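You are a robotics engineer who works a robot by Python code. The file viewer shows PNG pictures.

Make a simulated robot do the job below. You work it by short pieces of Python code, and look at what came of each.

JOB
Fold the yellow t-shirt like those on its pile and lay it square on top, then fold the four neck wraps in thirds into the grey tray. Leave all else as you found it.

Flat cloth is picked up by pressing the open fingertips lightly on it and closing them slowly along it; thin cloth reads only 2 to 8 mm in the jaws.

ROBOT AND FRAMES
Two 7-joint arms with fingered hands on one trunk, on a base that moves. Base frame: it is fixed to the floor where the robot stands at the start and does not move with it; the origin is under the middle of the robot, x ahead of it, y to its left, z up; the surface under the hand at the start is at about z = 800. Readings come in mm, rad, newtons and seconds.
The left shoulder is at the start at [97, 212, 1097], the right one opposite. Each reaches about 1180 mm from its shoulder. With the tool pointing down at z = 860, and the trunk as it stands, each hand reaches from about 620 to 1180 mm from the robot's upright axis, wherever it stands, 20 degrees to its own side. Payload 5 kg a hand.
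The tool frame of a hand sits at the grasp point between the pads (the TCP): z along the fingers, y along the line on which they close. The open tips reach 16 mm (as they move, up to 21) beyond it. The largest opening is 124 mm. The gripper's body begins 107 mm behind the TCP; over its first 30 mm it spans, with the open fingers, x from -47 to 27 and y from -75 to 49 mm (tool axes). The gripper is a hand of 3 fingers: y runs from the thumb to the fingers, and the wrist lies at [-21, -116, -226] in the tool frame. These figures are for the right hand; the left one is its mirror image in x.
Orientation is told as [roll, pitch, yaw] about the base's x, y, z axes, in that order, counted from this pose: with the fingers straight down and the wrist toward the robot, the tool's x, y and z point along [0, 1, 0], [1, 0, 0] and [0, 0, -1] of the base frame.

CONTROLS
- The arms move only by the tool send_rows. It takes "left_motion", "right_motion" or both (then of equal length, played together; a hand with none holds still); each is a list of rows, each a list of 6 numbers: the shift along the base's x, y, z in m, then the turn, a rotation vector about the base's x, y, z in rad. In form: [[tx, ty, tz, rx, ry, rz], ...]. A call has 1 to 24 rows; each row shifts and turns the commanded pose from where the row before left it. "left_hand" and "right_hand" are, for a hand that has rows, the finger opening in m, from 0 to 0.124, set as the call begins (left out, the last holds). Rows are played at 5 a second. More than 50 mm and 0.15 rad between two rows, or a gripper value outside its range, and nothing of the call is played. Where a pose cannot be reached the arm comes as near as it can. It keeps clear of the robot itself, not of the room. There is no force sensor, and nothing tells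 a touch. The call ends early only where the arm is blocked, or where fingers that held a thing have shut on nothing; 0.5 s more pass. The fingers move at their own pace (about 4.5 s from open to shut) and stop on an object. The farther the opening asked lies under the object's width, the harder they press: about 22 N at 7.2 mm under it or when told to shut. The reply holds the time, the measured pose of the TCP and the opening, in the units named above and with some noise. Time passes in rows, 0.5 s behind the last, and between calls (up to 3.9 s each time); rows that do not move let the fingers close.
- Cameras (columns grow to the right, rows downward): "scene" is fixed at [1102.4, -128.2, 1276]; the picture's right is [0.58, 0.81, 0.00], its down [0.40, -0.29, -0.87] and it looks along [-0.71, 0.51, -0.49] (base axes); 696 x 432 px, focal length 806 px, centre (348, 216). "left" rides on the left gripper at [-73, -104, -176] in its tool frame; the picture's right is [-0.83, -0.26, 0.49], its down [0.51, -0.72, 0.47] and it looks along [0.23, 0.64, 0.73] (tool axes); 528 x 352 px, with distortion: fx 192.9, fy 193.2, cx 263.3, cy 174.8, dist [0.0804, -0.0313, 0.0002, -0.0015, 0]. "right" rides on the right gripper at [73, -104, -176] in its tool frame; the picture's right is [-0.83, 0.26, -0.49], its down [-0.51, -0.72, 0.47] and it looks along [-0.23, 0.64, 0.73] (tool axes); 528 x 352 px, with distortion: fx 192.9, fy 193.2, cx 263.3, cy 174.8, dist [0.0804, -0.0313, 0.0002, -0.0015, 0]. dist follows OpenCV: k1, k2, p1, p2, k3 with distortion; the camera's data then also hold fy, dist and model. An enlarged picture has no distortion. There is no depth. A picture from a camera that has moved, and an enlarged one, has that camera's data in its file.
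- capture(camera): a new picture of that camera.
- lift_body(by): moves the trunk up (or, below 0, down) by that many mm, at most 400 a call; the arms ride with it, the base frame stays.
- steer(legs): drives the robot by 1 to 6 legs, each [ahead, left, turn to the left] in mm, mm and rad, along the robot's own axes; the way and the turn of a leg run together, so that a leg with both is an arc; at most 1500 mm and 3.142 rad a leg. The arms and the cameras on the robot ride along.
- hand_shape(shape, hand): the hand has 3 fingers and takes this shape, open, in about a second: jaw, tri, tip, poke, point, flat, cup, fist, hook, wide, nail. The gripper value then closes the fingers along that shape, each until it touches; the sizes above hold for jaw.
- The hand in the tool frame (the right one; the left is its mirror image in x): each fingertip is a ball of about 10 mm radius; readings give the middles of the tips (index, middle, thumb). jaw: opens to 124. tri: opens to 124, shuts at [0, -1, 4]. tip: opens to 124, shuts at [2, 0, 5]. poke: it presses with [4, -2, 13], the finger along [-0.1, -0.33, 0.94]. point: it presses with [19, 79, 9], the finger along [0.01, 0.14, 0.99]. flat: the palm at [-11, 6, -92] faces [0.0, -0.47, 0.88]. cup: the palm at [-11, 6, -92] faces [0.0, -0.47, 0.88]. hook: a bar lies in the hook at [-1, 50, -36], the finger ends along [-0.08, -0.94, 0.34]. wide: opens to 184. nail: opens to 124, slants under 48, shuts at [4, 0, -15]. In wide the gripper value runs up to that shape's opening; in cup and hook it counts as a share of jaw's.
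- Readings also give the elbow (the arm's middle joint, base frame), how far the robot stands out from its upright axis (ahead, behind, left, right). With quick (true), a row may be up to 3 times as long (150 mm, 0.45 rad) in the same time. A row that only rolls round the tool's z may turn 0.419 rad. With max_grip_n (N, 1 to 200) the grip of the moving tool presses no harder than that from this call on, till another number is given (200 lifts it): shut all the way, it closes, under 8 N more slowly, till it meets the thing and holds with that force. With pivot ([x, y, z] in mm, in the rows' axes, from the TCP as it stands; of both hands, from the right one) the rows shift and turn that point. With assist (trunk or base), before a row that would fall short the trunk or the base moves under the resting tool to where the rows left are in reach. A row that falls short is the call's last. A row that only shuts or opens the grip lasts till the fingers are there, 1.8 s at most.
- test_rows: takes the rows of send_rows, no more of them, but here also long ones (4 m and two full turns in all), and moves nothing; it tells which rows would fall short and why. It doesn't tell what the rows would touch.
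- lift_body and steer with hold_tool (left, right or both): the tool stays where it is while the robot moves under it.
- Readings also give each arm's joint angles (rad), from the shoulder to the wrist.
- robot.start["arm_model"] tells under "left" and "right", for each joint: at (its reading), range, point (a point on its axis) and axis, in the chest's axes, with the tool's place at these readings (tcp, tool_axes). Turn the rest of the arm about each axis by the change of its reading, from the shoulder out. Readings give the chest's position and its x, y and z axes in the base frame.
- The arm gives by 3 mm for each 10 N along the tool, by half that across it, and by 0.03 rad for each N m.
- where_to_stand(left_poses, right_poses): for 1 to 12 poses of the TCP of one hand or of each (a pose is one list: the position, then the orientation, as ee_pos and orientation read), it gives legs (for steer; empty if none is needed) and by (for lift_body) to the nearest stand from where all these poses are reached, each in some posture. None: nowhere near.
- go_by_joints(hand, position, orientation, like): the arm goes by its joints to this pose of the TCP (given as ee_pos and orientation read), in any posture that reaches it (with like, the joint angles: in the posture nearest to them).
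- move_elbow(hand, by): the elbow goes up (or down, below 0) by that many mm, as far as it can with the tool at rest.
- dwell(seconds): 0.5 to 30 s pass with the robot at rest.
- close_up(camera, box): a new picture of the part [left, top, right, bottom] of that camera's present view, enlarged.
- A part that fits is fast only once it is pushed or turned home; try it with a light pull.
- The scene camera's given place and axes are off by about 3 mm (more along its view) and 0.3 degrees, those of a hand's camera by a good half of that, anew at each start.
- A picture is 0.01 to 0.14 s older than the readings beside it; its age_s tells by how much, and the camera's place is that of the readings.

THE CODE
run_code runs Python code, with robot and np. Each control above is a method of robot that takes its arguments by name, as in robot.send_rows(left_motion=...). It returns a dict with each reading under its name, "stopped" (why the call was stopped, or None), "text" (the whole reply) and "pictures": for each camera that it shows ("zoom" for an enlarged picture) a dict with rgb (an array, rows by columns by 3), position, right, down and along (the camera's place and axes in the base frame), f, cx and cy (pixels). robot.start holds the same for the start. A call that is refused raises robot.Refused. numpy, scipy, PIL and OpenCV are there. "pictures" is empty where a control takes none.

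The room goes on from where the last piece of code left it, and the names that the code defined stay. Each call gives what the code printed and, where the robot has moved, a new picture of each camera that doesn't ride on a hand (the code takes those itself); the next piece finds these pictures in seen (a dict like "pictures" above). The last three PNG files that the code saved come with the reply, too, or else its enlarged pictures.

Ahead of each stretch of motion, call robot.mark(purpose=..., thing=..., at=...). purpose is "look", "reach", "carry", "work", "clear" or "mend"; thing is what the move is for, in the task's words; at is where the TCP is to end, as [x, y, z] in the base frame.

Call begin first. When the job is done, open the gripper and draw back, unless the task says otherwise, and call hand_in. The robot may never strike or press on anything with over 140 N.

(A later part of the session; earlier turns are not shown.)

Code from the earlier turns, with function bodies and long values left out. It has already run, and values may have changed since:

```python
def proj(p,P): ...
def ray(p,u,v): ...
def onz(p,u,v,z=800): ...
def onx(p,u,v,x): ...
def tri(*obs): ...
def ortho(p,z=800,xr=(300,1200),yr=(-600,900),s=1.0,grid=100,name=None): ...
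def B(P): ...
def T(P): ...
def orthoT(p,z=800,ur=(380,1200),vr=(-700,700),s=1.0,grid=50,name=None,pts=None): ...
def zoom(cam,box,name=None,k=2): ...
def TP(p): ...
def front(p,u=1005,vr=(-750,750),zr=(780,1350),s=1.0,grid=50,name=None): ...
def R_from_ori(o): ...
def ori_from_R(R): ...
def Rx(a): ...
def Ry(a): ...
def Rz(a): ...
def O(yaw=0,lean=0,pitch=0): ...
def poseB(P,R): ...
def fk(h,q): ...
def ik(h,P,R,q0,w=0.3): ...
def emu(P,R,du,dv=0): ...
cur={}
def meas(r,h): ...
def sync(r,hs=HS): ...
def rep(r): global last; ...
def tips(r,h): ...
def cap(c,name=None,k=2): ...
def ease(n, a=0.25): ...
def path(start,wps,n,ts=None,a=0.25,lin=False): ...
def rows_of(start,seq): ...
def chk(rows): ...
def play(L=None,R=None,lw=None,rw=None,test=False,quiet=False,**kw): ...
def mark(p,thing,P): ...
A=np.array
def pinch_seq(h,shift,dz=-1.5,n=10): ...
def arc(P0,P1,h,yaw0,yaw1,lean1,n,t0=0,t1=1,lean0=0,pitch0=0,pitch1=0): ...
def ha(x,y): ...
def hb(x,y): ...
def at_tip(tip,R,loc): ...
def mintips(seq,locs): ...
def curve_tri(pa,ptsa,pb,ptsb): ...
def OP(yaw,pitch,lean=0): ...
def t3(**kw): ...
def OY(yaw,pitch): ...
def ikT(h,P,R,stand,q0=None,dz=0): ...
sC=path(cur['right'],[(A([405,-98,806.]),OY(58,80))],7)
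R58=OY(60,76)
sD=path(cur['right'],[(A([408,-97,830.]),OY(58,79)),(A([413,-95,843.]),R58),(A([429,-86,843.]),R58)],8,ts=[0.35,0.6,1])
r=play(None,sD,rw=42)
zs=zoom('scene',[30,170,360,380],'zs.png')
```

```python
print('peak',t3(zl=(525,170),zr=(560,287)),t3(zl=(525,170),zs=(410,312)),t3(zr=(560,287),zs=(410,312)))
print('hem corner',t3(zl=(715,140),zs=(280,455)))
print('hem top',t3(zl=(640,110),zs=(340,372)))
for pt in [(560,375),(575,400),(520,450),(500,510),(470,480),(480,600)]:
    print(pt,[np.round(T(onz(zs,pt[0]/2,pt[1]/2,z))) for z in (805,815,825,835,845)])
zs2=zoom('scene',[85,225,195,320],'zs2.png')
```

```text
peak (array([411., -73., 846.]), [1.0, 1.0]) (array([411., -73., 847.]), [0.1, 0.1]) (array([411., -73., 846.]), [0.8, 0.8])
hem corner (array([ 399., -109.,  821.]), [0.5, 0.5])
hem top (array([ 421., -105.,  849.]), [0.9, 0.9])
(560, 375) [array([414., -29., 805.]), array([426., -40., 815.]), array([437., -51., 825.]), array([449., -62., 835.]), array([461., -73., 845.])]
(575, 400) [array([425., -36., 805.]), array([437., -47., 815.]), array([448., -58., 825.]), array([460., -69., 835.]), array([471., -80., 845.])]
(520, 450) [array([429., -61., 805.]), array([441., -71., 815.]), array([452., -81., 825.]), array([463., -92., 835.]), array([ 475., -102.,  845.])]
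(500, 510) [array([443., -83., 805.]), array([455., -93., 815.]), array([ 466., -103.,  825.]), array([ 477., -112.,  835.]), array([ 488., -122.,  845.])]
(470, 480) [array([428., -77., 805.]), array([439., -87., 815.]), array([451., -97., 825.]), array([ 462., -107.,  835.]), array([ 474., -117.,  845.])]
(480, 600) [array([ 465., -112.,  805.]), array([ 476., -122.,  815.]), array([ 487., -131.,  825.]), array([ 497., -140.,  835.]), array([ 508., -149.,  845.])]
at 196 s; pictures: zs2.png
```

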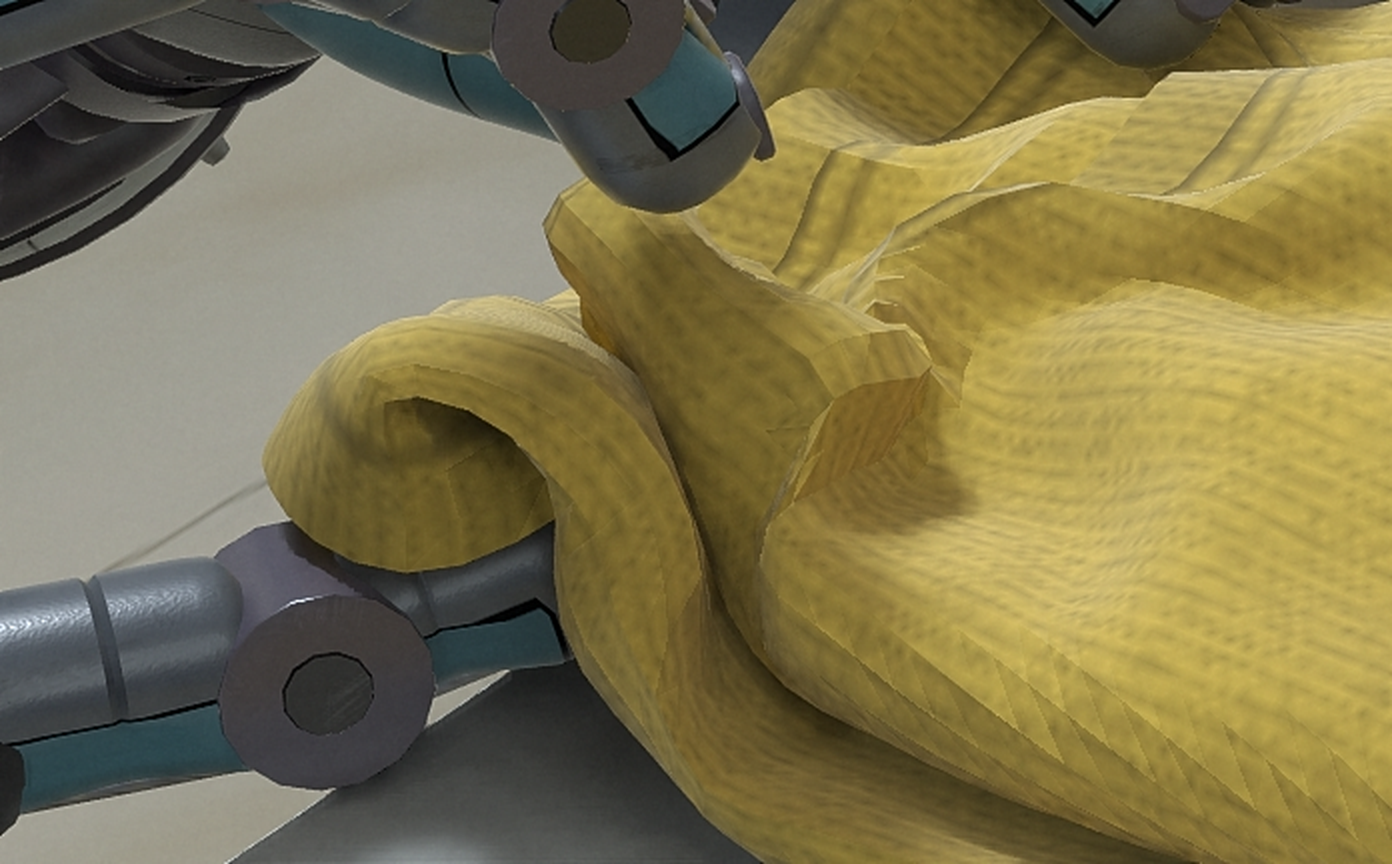

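```python
sE=path(cur['right'],[(A([408,-96,842.]),R58),(A([388,-104,832.]),OY(56,80))],6)
mark('mend','yellow t-shirt: right hem corner',[388,-104,832])
r=play(None,sE); print(np.round(tips(r,'right')))
zl=zoom('left',[215,100,460,290],'zl.png'); zs=zoom('scene',[30,170,360,380],'zs.png'); zr=zoom('right',[150,150,330,290],'zr.png')
```

```text
t 197.5 stopped: None
  left [406.7  27.4 820.2] err [-0.3  0.4  0.2] [-0.1  0.  -0.2] w 0.0 elb [-174.  284.  626.] q [ 0.52  0.22 -0.62  2.15 -1.69 -0.71  1.5 ]
  right [ 387.7 -105.4  832.3] err [-0.3 -1.4  0.3] [-0.3  0.1  0. ] w 40.6 elb [-150. -423.  662.] q [ 0.53  0.44 -0.08  2.03  2.41 -0.67 -1.69]
[[ 387.  -92.  863.]
 [ 406. -106.  862.]
 [ 387. -108.  801.]]
at 198 s; pictures: scene, zl.png, zs.png, zr.png
```

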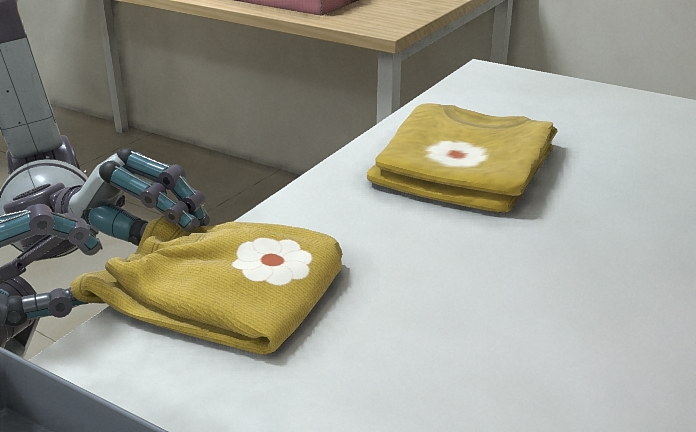

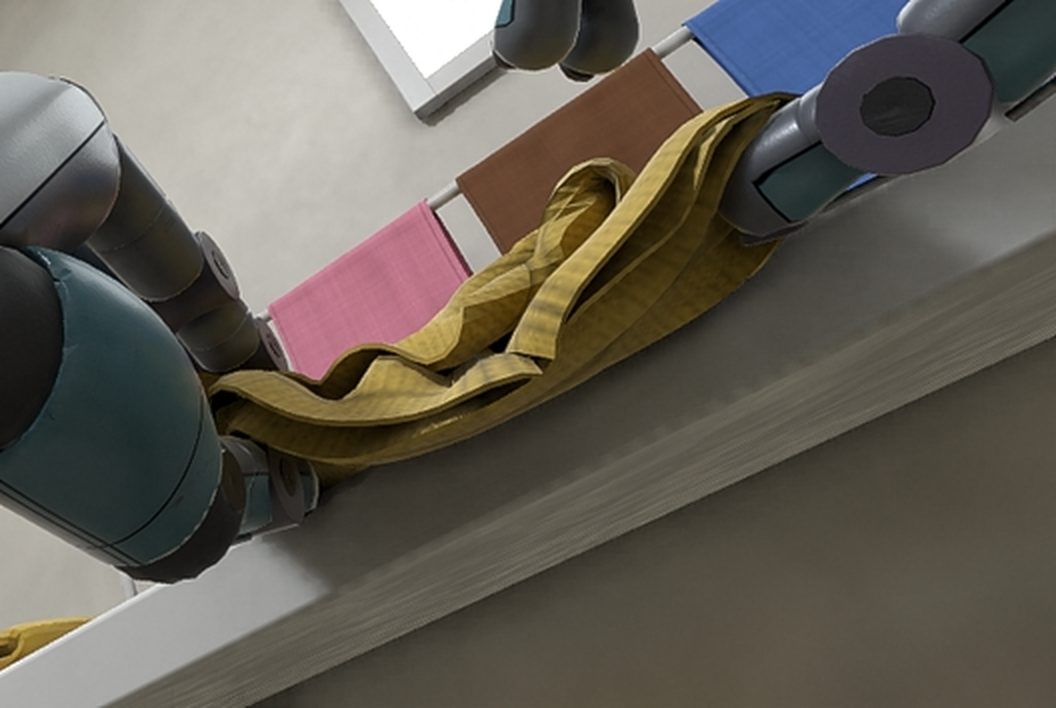

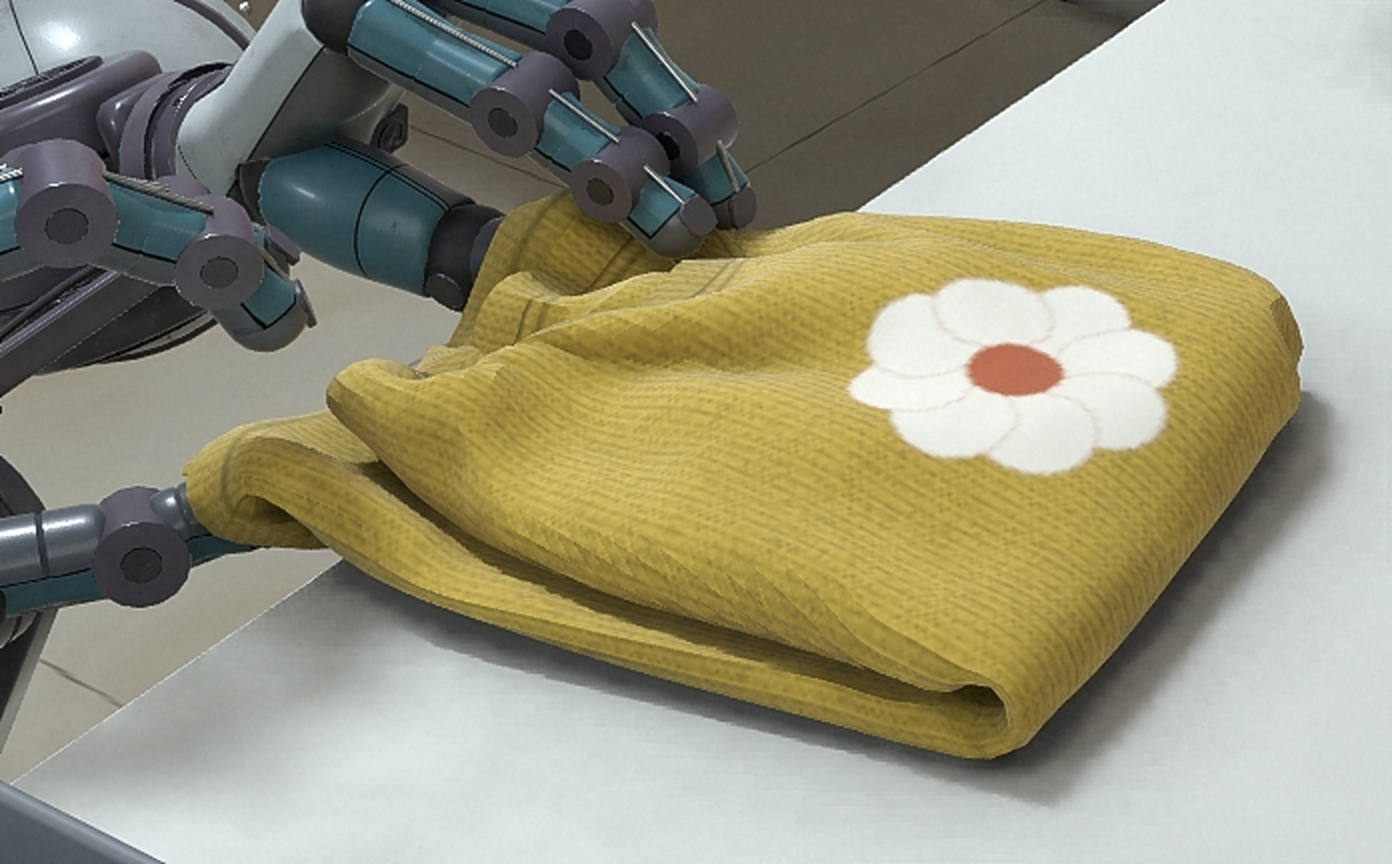

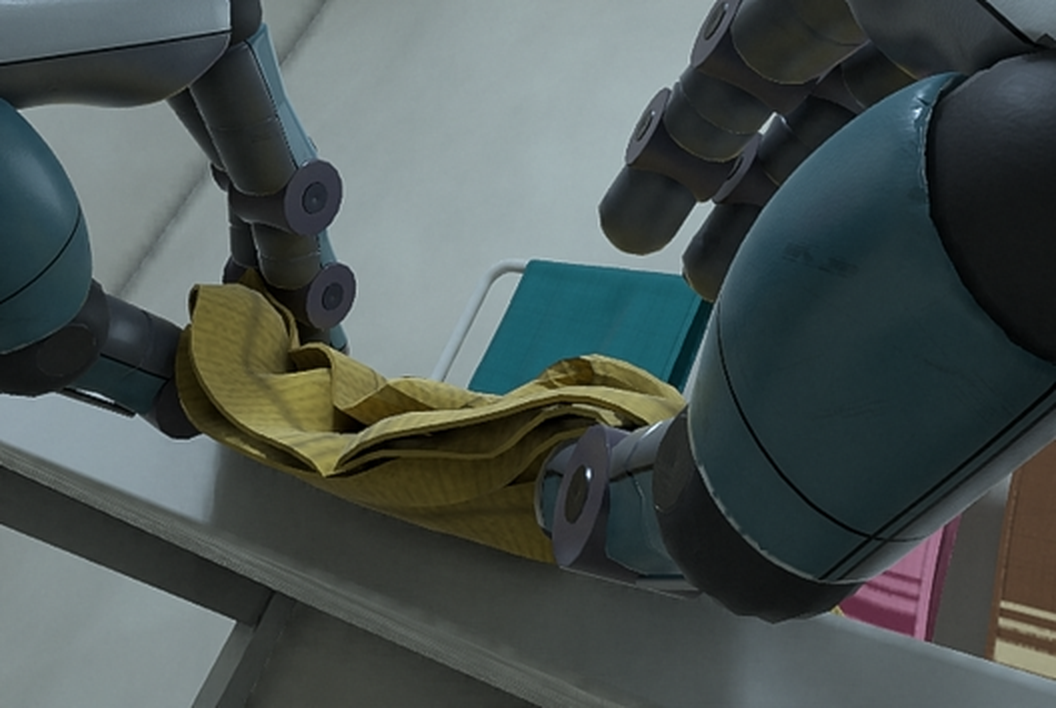

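```python
n=10
sL=path(cur['left'],[(A([409,27,882.]),OY(6,74))],n)
sR=path(cur['right'],[(A([368,-112,815.]),OY(55,80)),(A([352,-75,818.]),OY(53,80)),(A([358,-42,838.]),OY(52,80))],n)
play(sL,sR,test=True)
mark('reach','yellow t-shirt: collar-end right corner',[358,-42,838])
r=play(sL,sR,rw=56); print(np.round(tips(r,'right')))
zl=zoom('left',[215,130,460,330],'zl.png'); zs=zoom('scene',[30,130,360,370],'zs.png'); zr=zoom('right',[150,130,330,290],'zr.png')
```

```text
{'left': (np.float64(7.6), np.float64(0.009)), 'right': (np.float64(15.8), np.float64(0.011))}
every row is in reach
left fingertips at the last pose, as now bent (base frame): [[375.0, 182.0, 888.0], [363.0, 200.0, 885.0], [366.0, 184.0, 868.0]]
right fingertips at the last pose, as now bent (base frame): [[341.0, 112.0, 868.0], [363.0, 106.0, 867.0], [346.0, 99.0, 806.0]]
t 200.0 stopped: None
  left [408.4  27.  882.3] err [-0.6 -0.   0.3] [-0.2 -0.3 -0.2] w 0.0 elb [-134.  284.  627.] q [ 0.61  0.22 -0.64  2.28 -1.34 -0.78  1.14]
  right [357.8 -42.8 838.4] err [-0.2 -0.8  0.4] [-0.  -0.2 -0.2] w 53.4 elb [-178. -393.  651.] q [ 0.48  0.38 -0.18  2.14  2.31 -0.5  -1.74]
[[358. -29. 874.]
 [376. -43. 874.]
 [357. -46. 799.]]
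at 200 s; pictures: scene, zl.png, zs.png, zr.png
```

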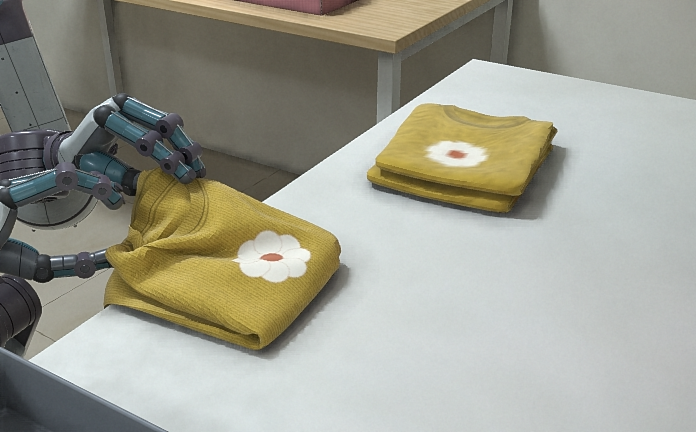

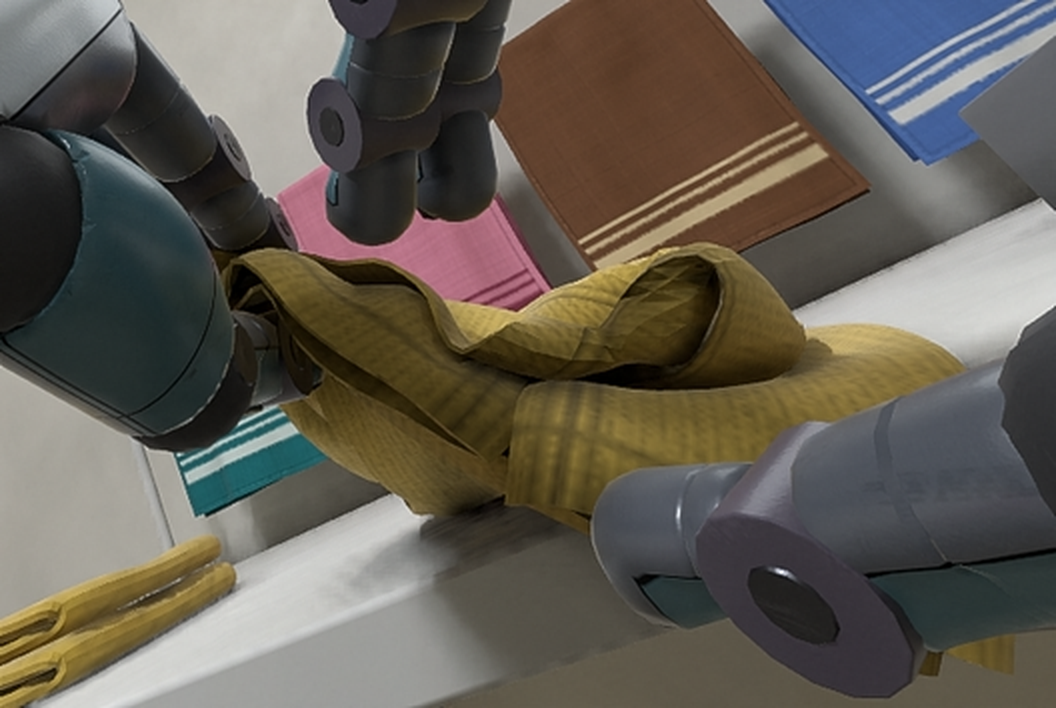

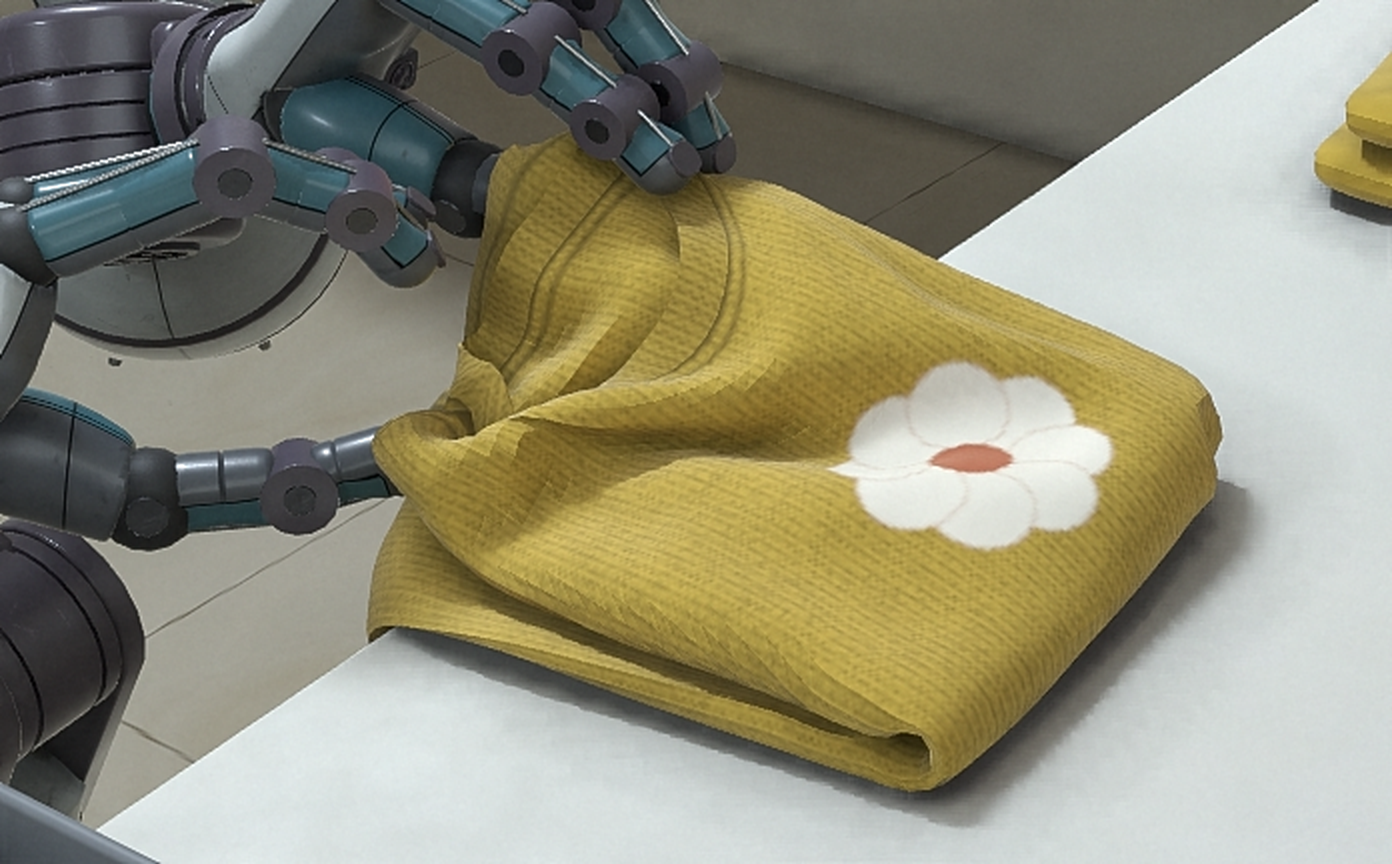

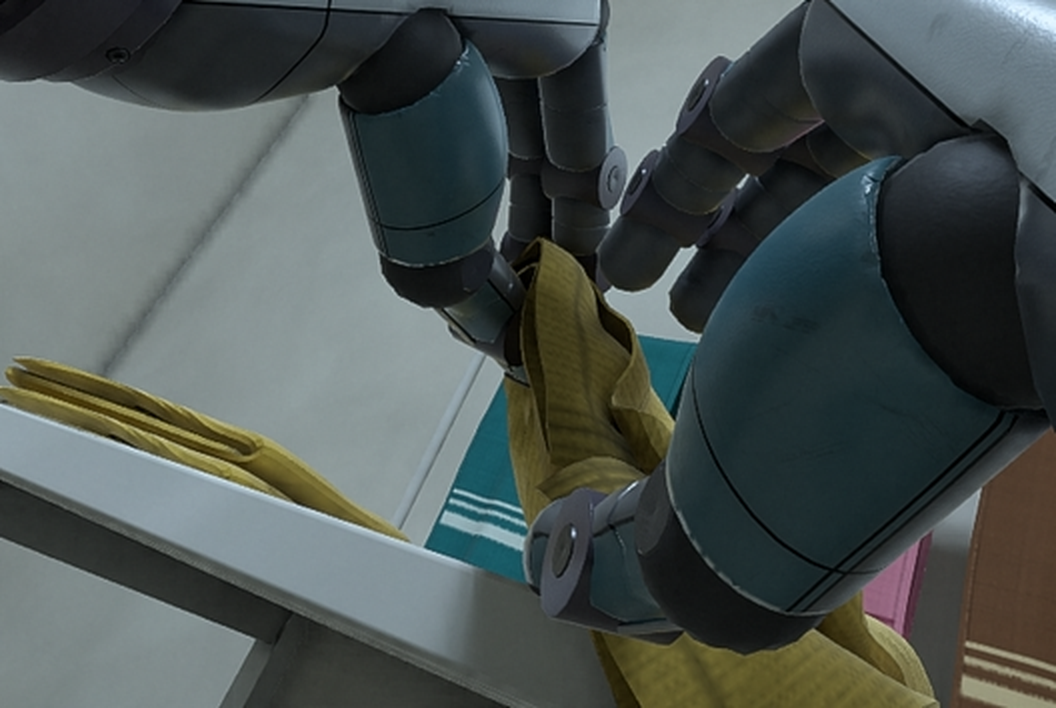

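```python
n=11
sL=path(cur['left'],[(A([392,52,868.]),OY(3,76)),(A([383,72,824.]),OY(0,78))],n)
sR=path(cur['right'],[(A([335,-58,826.]),OY(50,82)),(A([328,-75,792.]),OY(44,85))],n)
play(sL,sR,test=True)
mark('mend','yellow t-shirt: more overhang for the right pinch',[383,72,824])
r=play(sL,sR,rw=112); print(np.round(tips(r,'right')))
zl=zoom('left',[215,110,480,330],'zl.png'); zs=zoom('scene',[30,130,360,370],'zs.png'); zr=zoom('right',[130,130,330,290],'zr.png')
```

```text
{'left': (np.float64(9.8), np.float64(0.017)), 'right': (np.float64(8.3), np.float64(0.023))}
every row is in reach
left fingertips at the last pose, as now bent (base frame): [[333.0, 212.0, 831.0], [323.0, 232.0, 827.0], [326.0, 216.0, 810.0]]
right fingertips at the last pose, as now bent (base frame): [[327.0, 69.0, 828.0], [348.0, 60.0, 829.0], [333.0, 58.0, 753.0]]
t 203.0 stopped: None
  left [382.6  72.2 824.1] err [-0.4  0.2  0.1] [0. 0. 0.] w 0.0 elb [-187.  376.  653.] q [ 0.49  0.42 -0.59  2.25 -1.6  -0.69  1.59]
  right [328.  -75.8 791.9] err [-0.  -0.8 -0.1] [-0.1 -0.1 -0. ] w 113.7 elb [-263. -304.  639.] q [ 0.3   0.17 -0.03  2.11  2.37 -0.68 -1.96]
[[330. -62. 857.]
 [346. -80. 857.]
 [327. -77. 726.]]
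at 203 s; pictures: scene, zl.png, zs.png, zr.png
```

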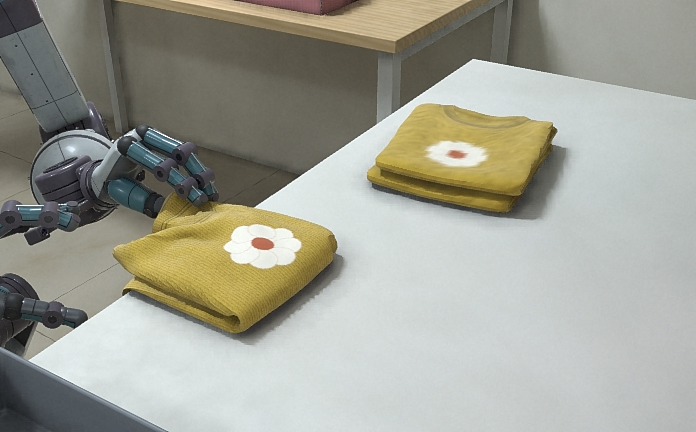

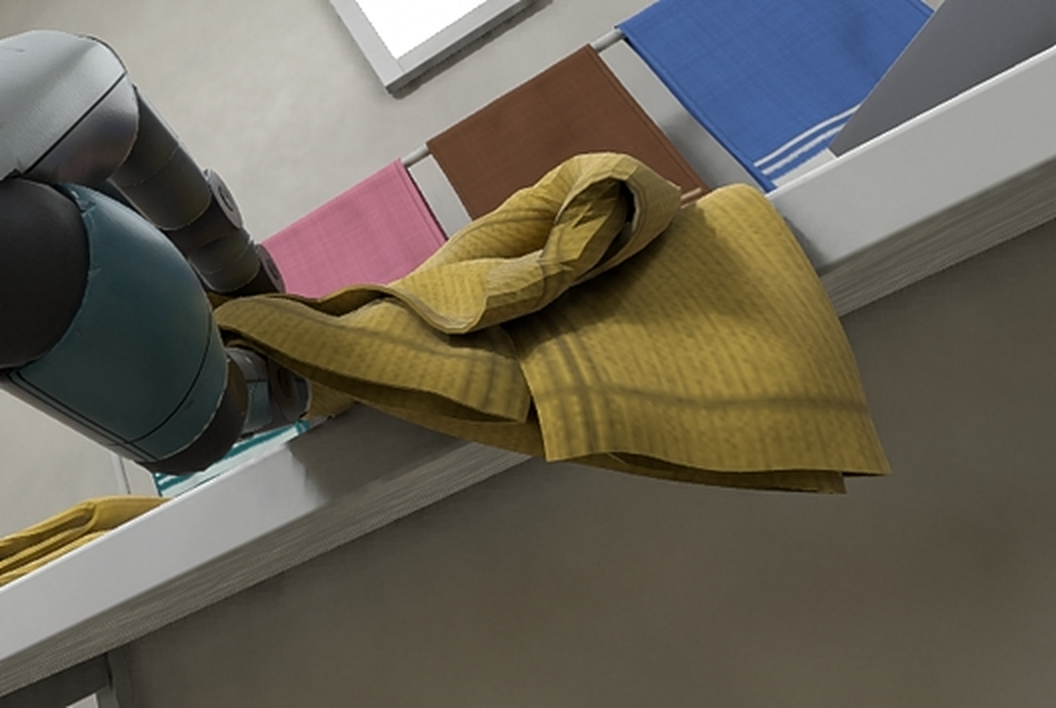

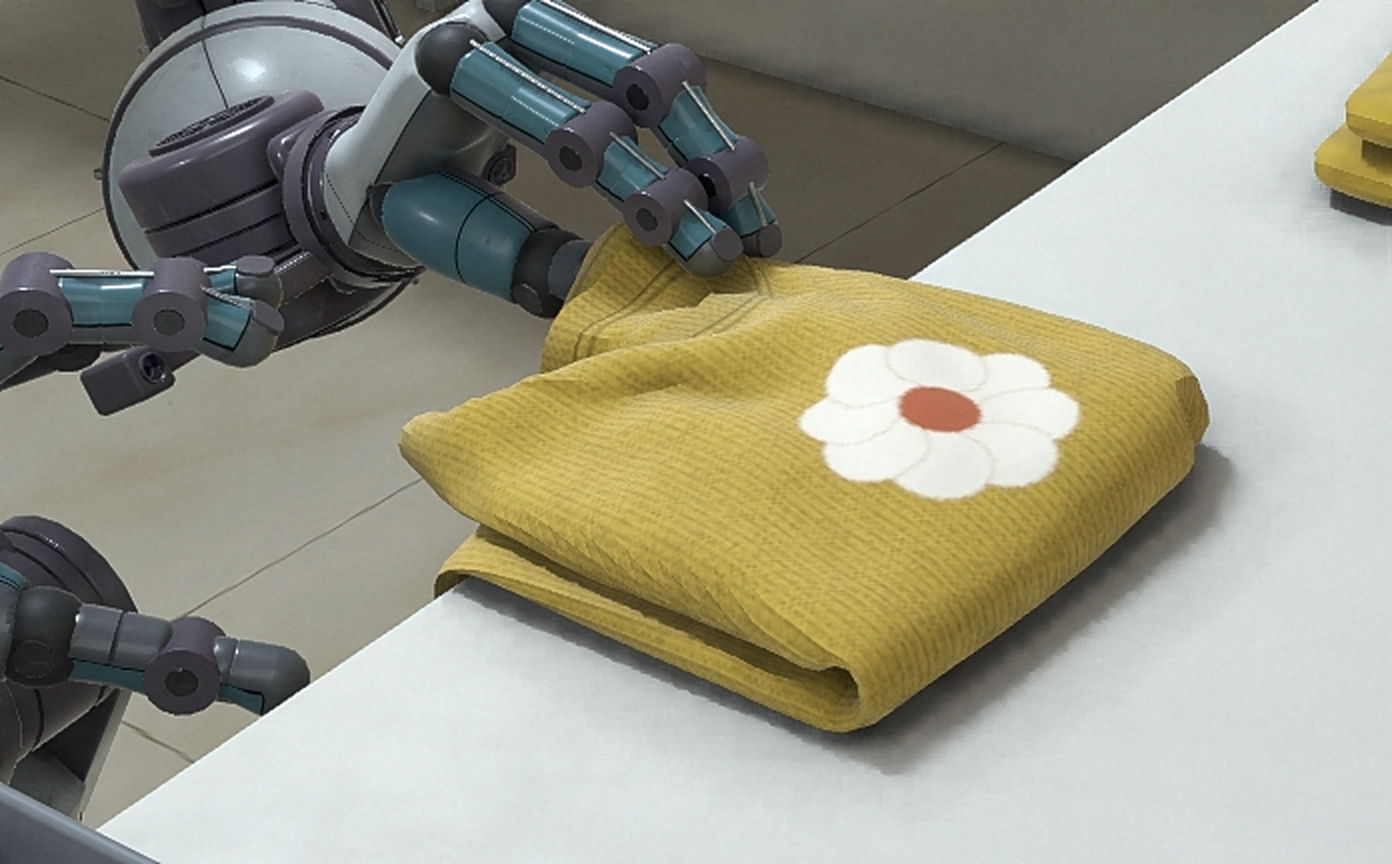

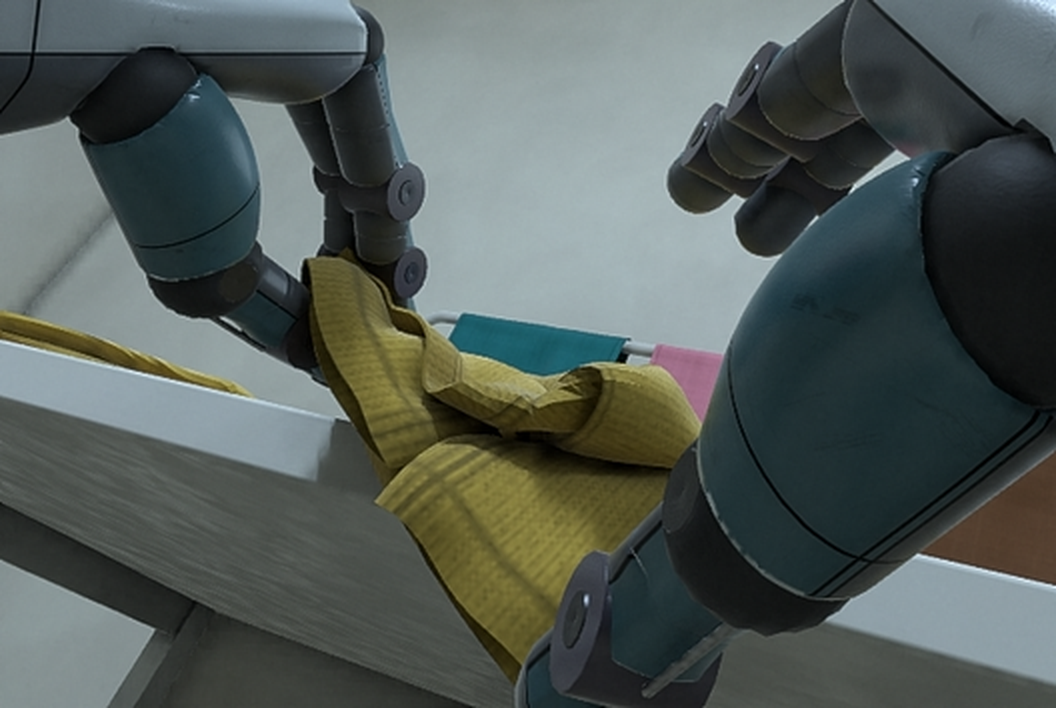

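```python
front(zl,400,(-140,140),(700,880),4.5,grid=20,name='f.png')
print('curl tip',t3(zl=(622,178),zr=(597,370)),t3(zr=(597,370),zs=(405,425)))
print('flap tip',t3(zl=(547,460),zr=(375,502)))
print('fold right',[np.round(T(onz(zs,850/2,730/2,z))) for z in (800,805)],'fold left',[np.round(T(onz(zs,1207/2,425/2,z))) for z in (810,820)],np.round(T(onz(zs,1195/2,460/2,803))))
print('print',np.round(T(onz(zs,940/2,410/2,836))),'hem at edge',np.round(T(onz(zs,455/2,575/2,803))))
for pt in [(890,472),(845,492),(700,483),(770,195)]:
    o,d=ray(zl,pt[0]/2,pt[1]/2);o=T(o);d=T(d);print(pt,[np.round(o+d*(uu-o[0])/d[0]) for uu in (395,405,419)])
```

```text
curl tip (array([354., -40., 806.]), [0.9, 0.9]) (array([354., -40., 806.]), [1.2, 1.2])
flap tip (array([355.,   9., 757.]), [2.1, 2.1])
fold right [array([556., -80., 800.]), array([561., -85., 805.])] fold left [array([565.,  84., 810.]), array([573.,  71., 820.])] [566.  75. 803.]
print [517.  16. 836.] hem at edge [419. -85. 803.]
(890, 472) [array([395., -56., 728.]), array([405., -59., 726.]), array([419., -63., 724.])]
(845, 492) [array([395., -46., 727.]), array([405., -48., 726.]), array([419., -51., 724.])]
(700, 483) [array([395., -20., 740.]), array([405., -21., 739.]), array([419., -22., 738.])]
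(770, 195) [array([395., -77., 795.]), array([405., -81., 797.]), array([419., -86., 799.])]
at 203 s; pictures: f.png
```

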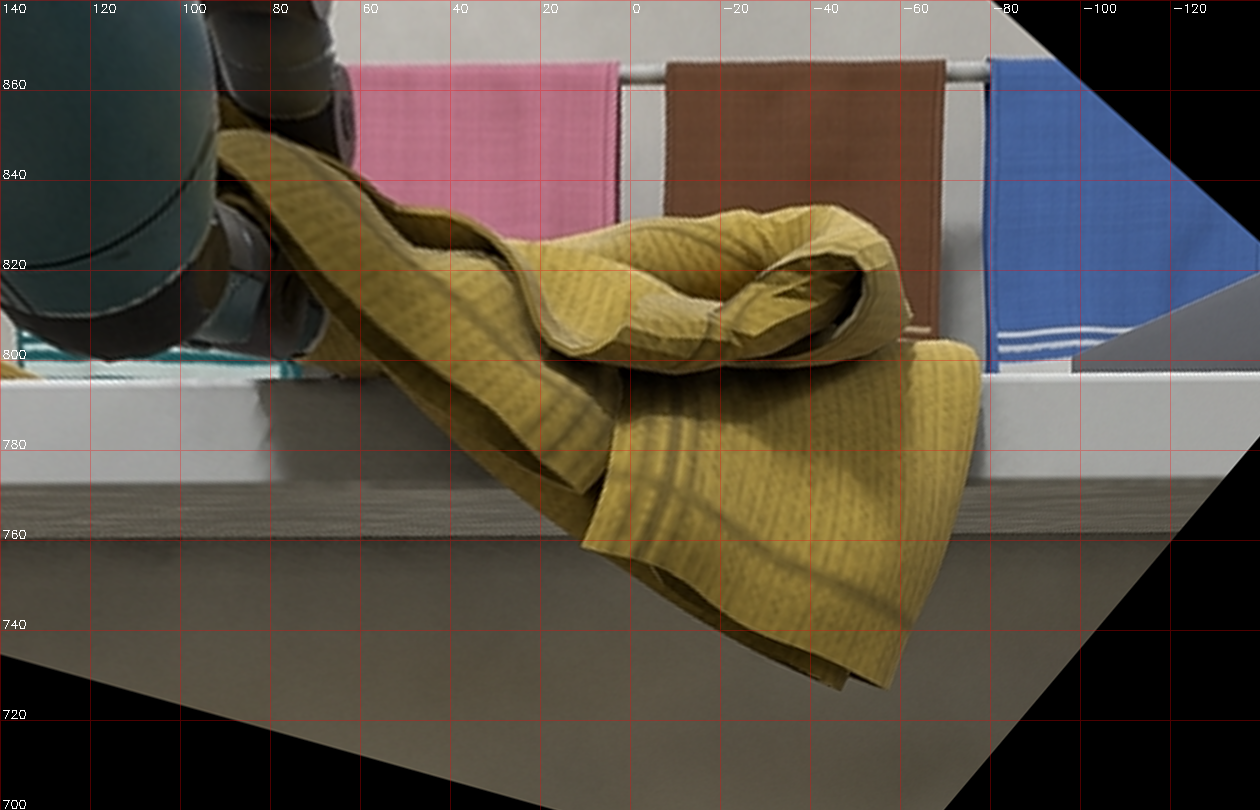

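```python
R40=OY(40,86)
def thumb_pose(t,w,R): return (A(t,float)+R[:,1]*(w/2+10)-R[:,2]*2.5,R)
sA=path(cur['right'],[(A([375,-50,783.]),R40),thumb_pose((432,-4,709),124,R40)],8)
tp=[((410,-4,718),104),((392,-4,740),83),((383,-4,765),62),((381,-5,792),42)]
sB=path(sA[-1],[thumb_pose(t,w,R40) for t,w in tp],15,ts=[1,2,3,4],a=0.1)
print([np.round(s[0]) for s in sB[::3]])
play(None,sA+sB,test=True)
mark('reach','yellow t-shirt: collar-end right corner',sB[-1][0])
r=play(None,sA,rw=124); print(np.round(tips(r,'right')))
zl=zoom('left',[215,110,480,330],'zl0.png')
```

```text
[array([431.,  -2., 781.]), array([412.,  -3., 780.]), array([395.,  -3., 790.]), array([385.,  -4., 802.]), array([381.,  -4., 816.])]
{'right': (np.float64(19.9), np.float64(0.026))}
every row is in reach
right fingertips at the last pose, as now bent (base frame): [[349.0, 156.0, 889.0], [371.0, 144.0, 888.0], [352.0, 143.0, 757.0]]
t 205.2 stopped: None
  left [382.5  72.2 824.2] err [-0.5  0.2  0.2] [0. 0. 0.] w 0.0 elb [-187.  376.  652.] q [ 0.49  0.42 -0.59  2.25 -1.6  -0.69  1.59]
  right [433.9  -3.2 781.9] err [-0.1 -0.8  0.9] [ 0.   0.  -0.3] w 117.0 elb [-165. -233.  619.] q [ 0.52  0.03 -0.13  1.9   2.3  -0.61 -2.06]
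[[434.  10. 851.]
 [452.  -9. 853.]
 [431.  -5. 709.]]
at 206 s; pictures: scene, zl0.png
```

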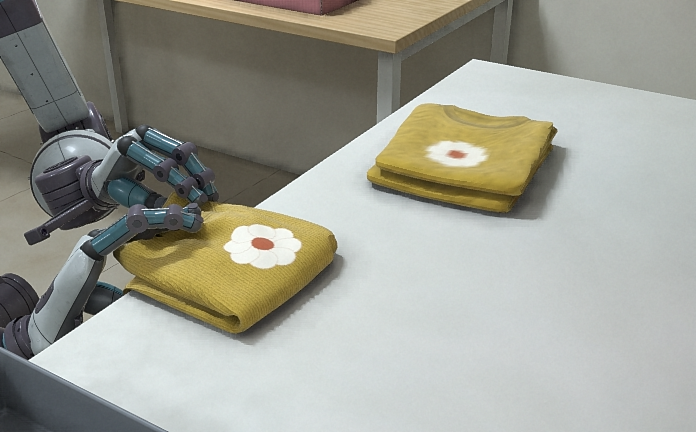

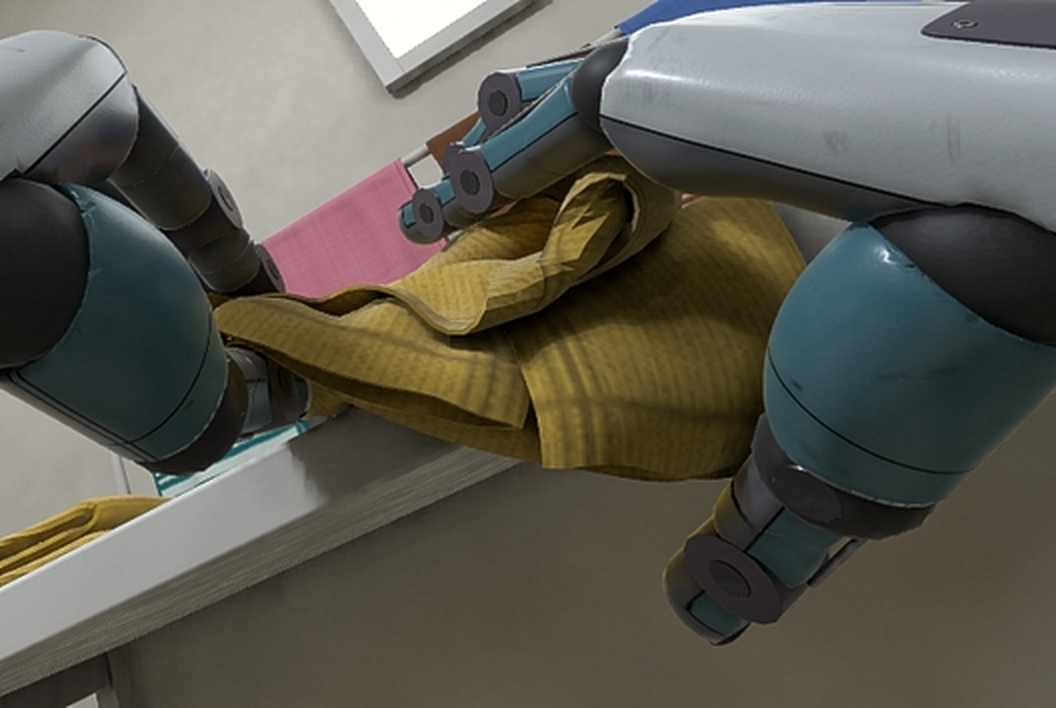

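```python
r=play(None,sB,rw=44); print(np.round(tips(r,'right')))
zl=zoom('left',[215,90,480,310],'zl.png'); zs=zoom('scene',[30,130,360,370],'zs.png'); zr=zoom('right',[130,130,330,290],'zr.png')
```

```text
t 211.2 stopped: None
  left [382.5  72.2 824.2] err [-0.5  0.2  0.2] [0. 0. 0.] w 0.0 elb [-187.  376.  653.] q [ 0.49  0.42 -0.59  2.25 -1.6  -0.69  1.59]
  right [381.   -5.7 823.5] err [ 0.2 -0.5  0.4] [ 0.   0.  -0.3] w 23.6 elb [-208. -259.  623.] q [ 0.43  0.09 -0.16  2.09  2.27 -0.51 -2.  ]
[[381.   5. 842.]
 [395. -14. 844.]
 [382.  -4. 799.]]
at 211 s; pictures: scene, zl.png, zs.png, zr.png
```

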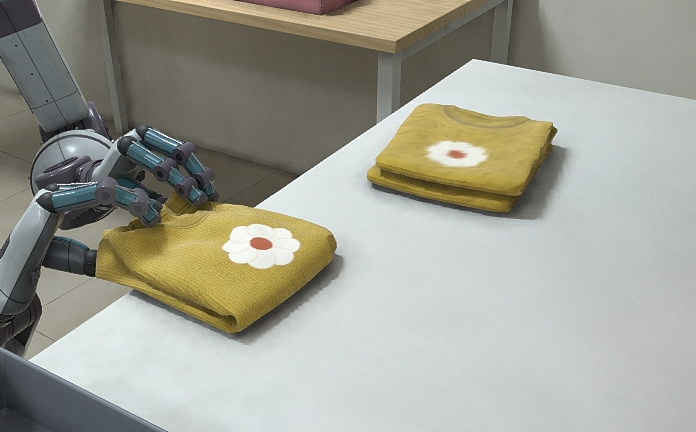

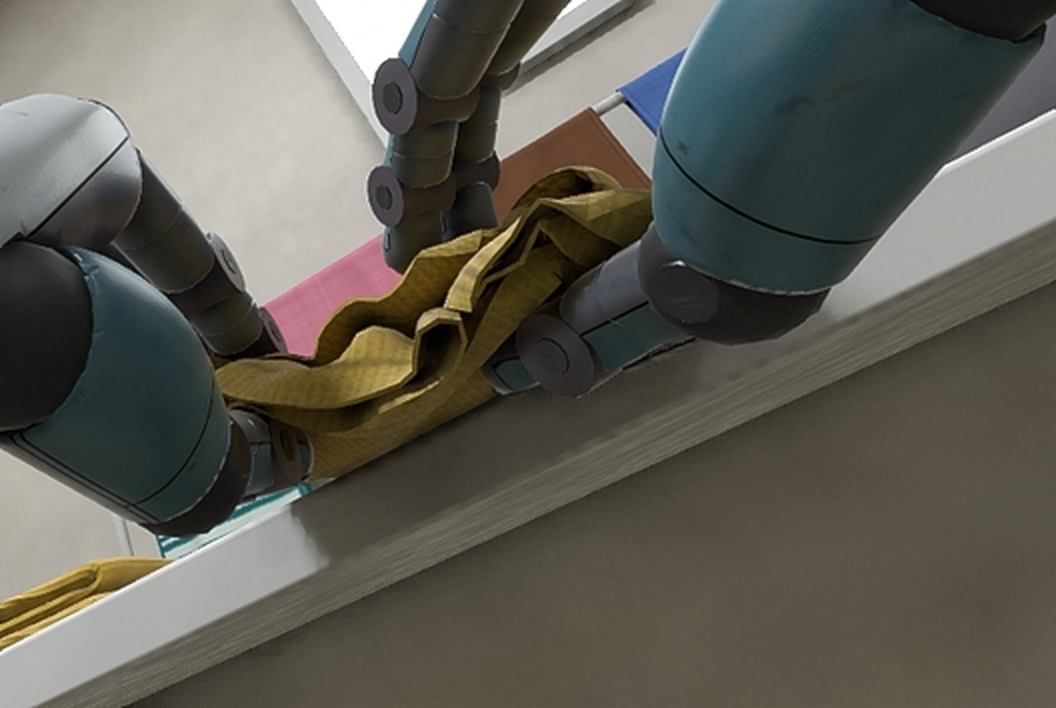

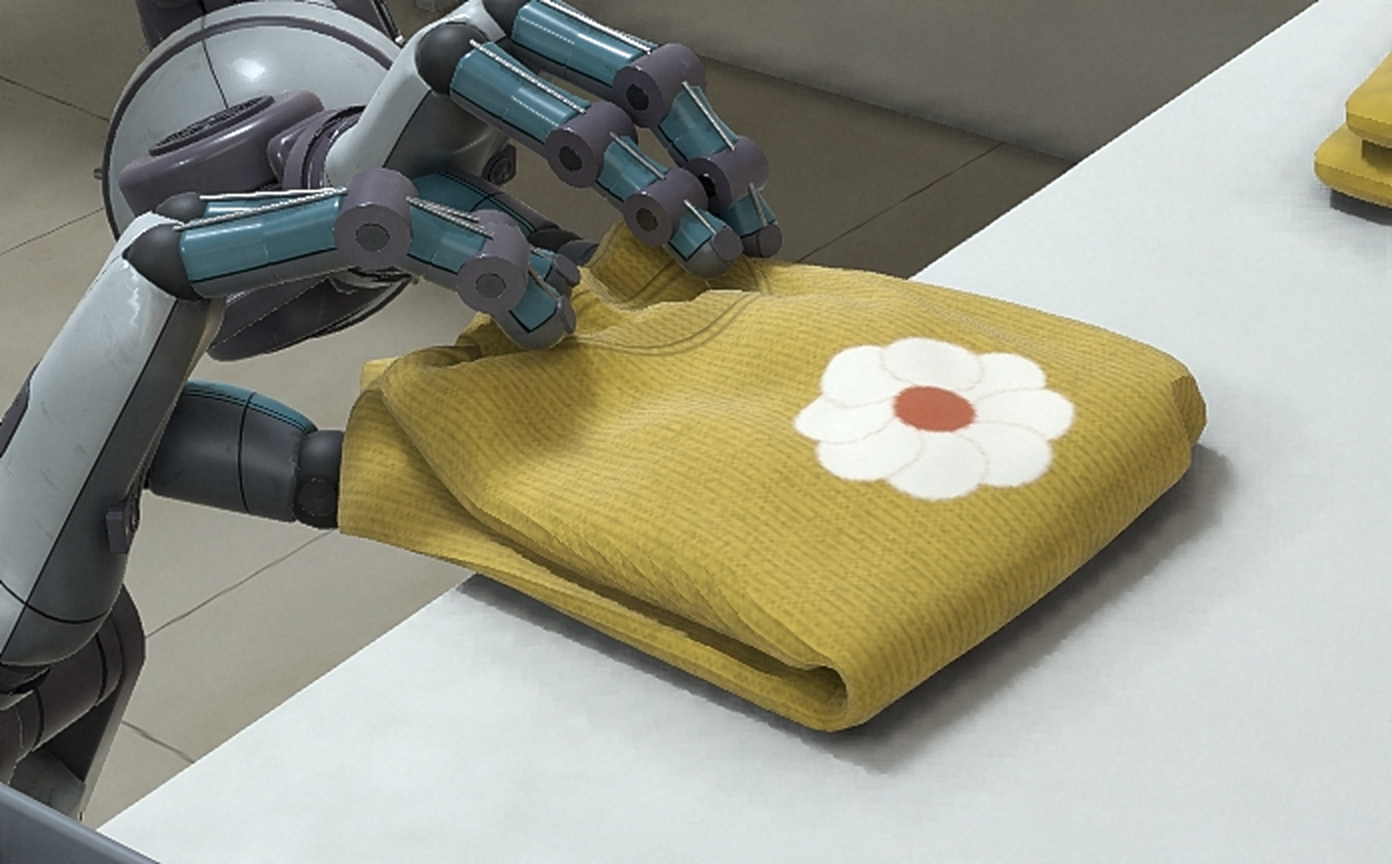

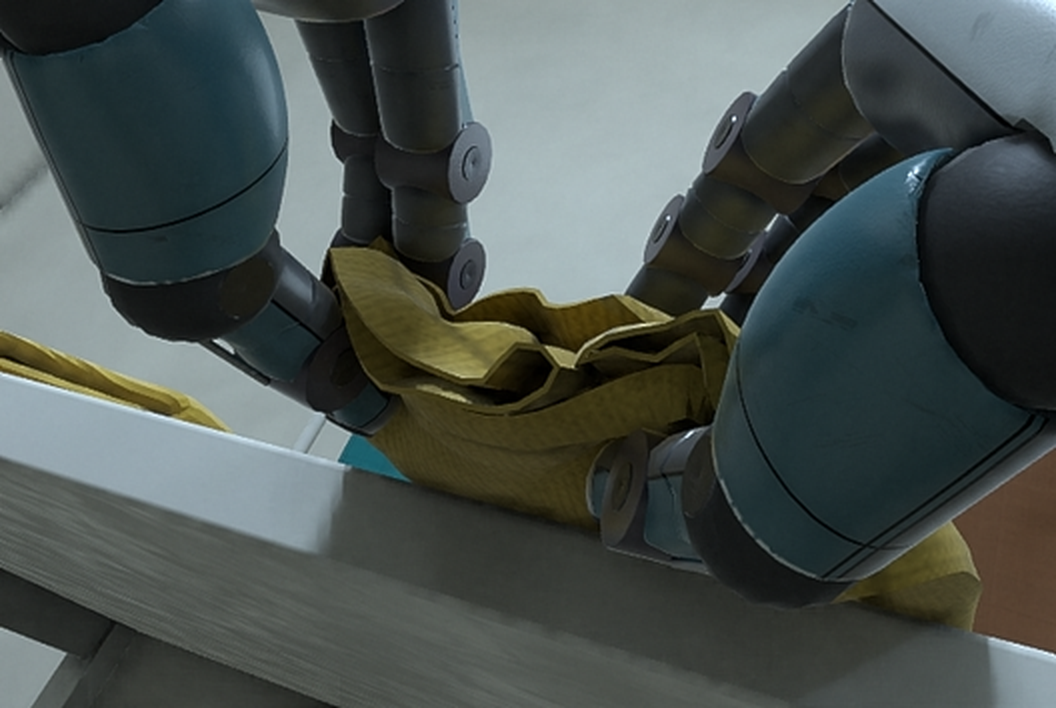

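```python
sC=path(cur['right'],[(A([386,-62,822.]),OY(56,80))],8)
mark('reach','yellow t-shirt: collar-end right corner',[386,-62,822])
r=play(None,sC); print(np.round(tips(r,'right')))
zl=zoom('left',[215,90,480,310],'zl.png'); zs=zoom('scene',[30,130,360,370],'zs.png'); zr=zoom('right',[130,130,330,290],'zr.png')
```

```text
t 213.2 stopped: None
  left [382.5  72.2 824.1] err [-0.5  0.2  0.1] [0. 0. 0.] w 0.0 elb [-187.  376.  652.] q [ 0.49  0.42 -0.59  2.25 -1.6  -0.69  1.59]
  right [385.1 -62.9 821.5] err [-0.9 -0.9 -0.5] [-0.1  0.2 -0.1] w 18.4 elb [-148. -401.  653.] q [ 0.54  0.39 -0.15  2.03  2.36 -0.63 -1.72]
[[383. -52. 838.]
 [401. -65. 838.]
 [384. -63. 800.]]
at 215 s; pictures: scene, zl.png, zs.png, zr.png
```

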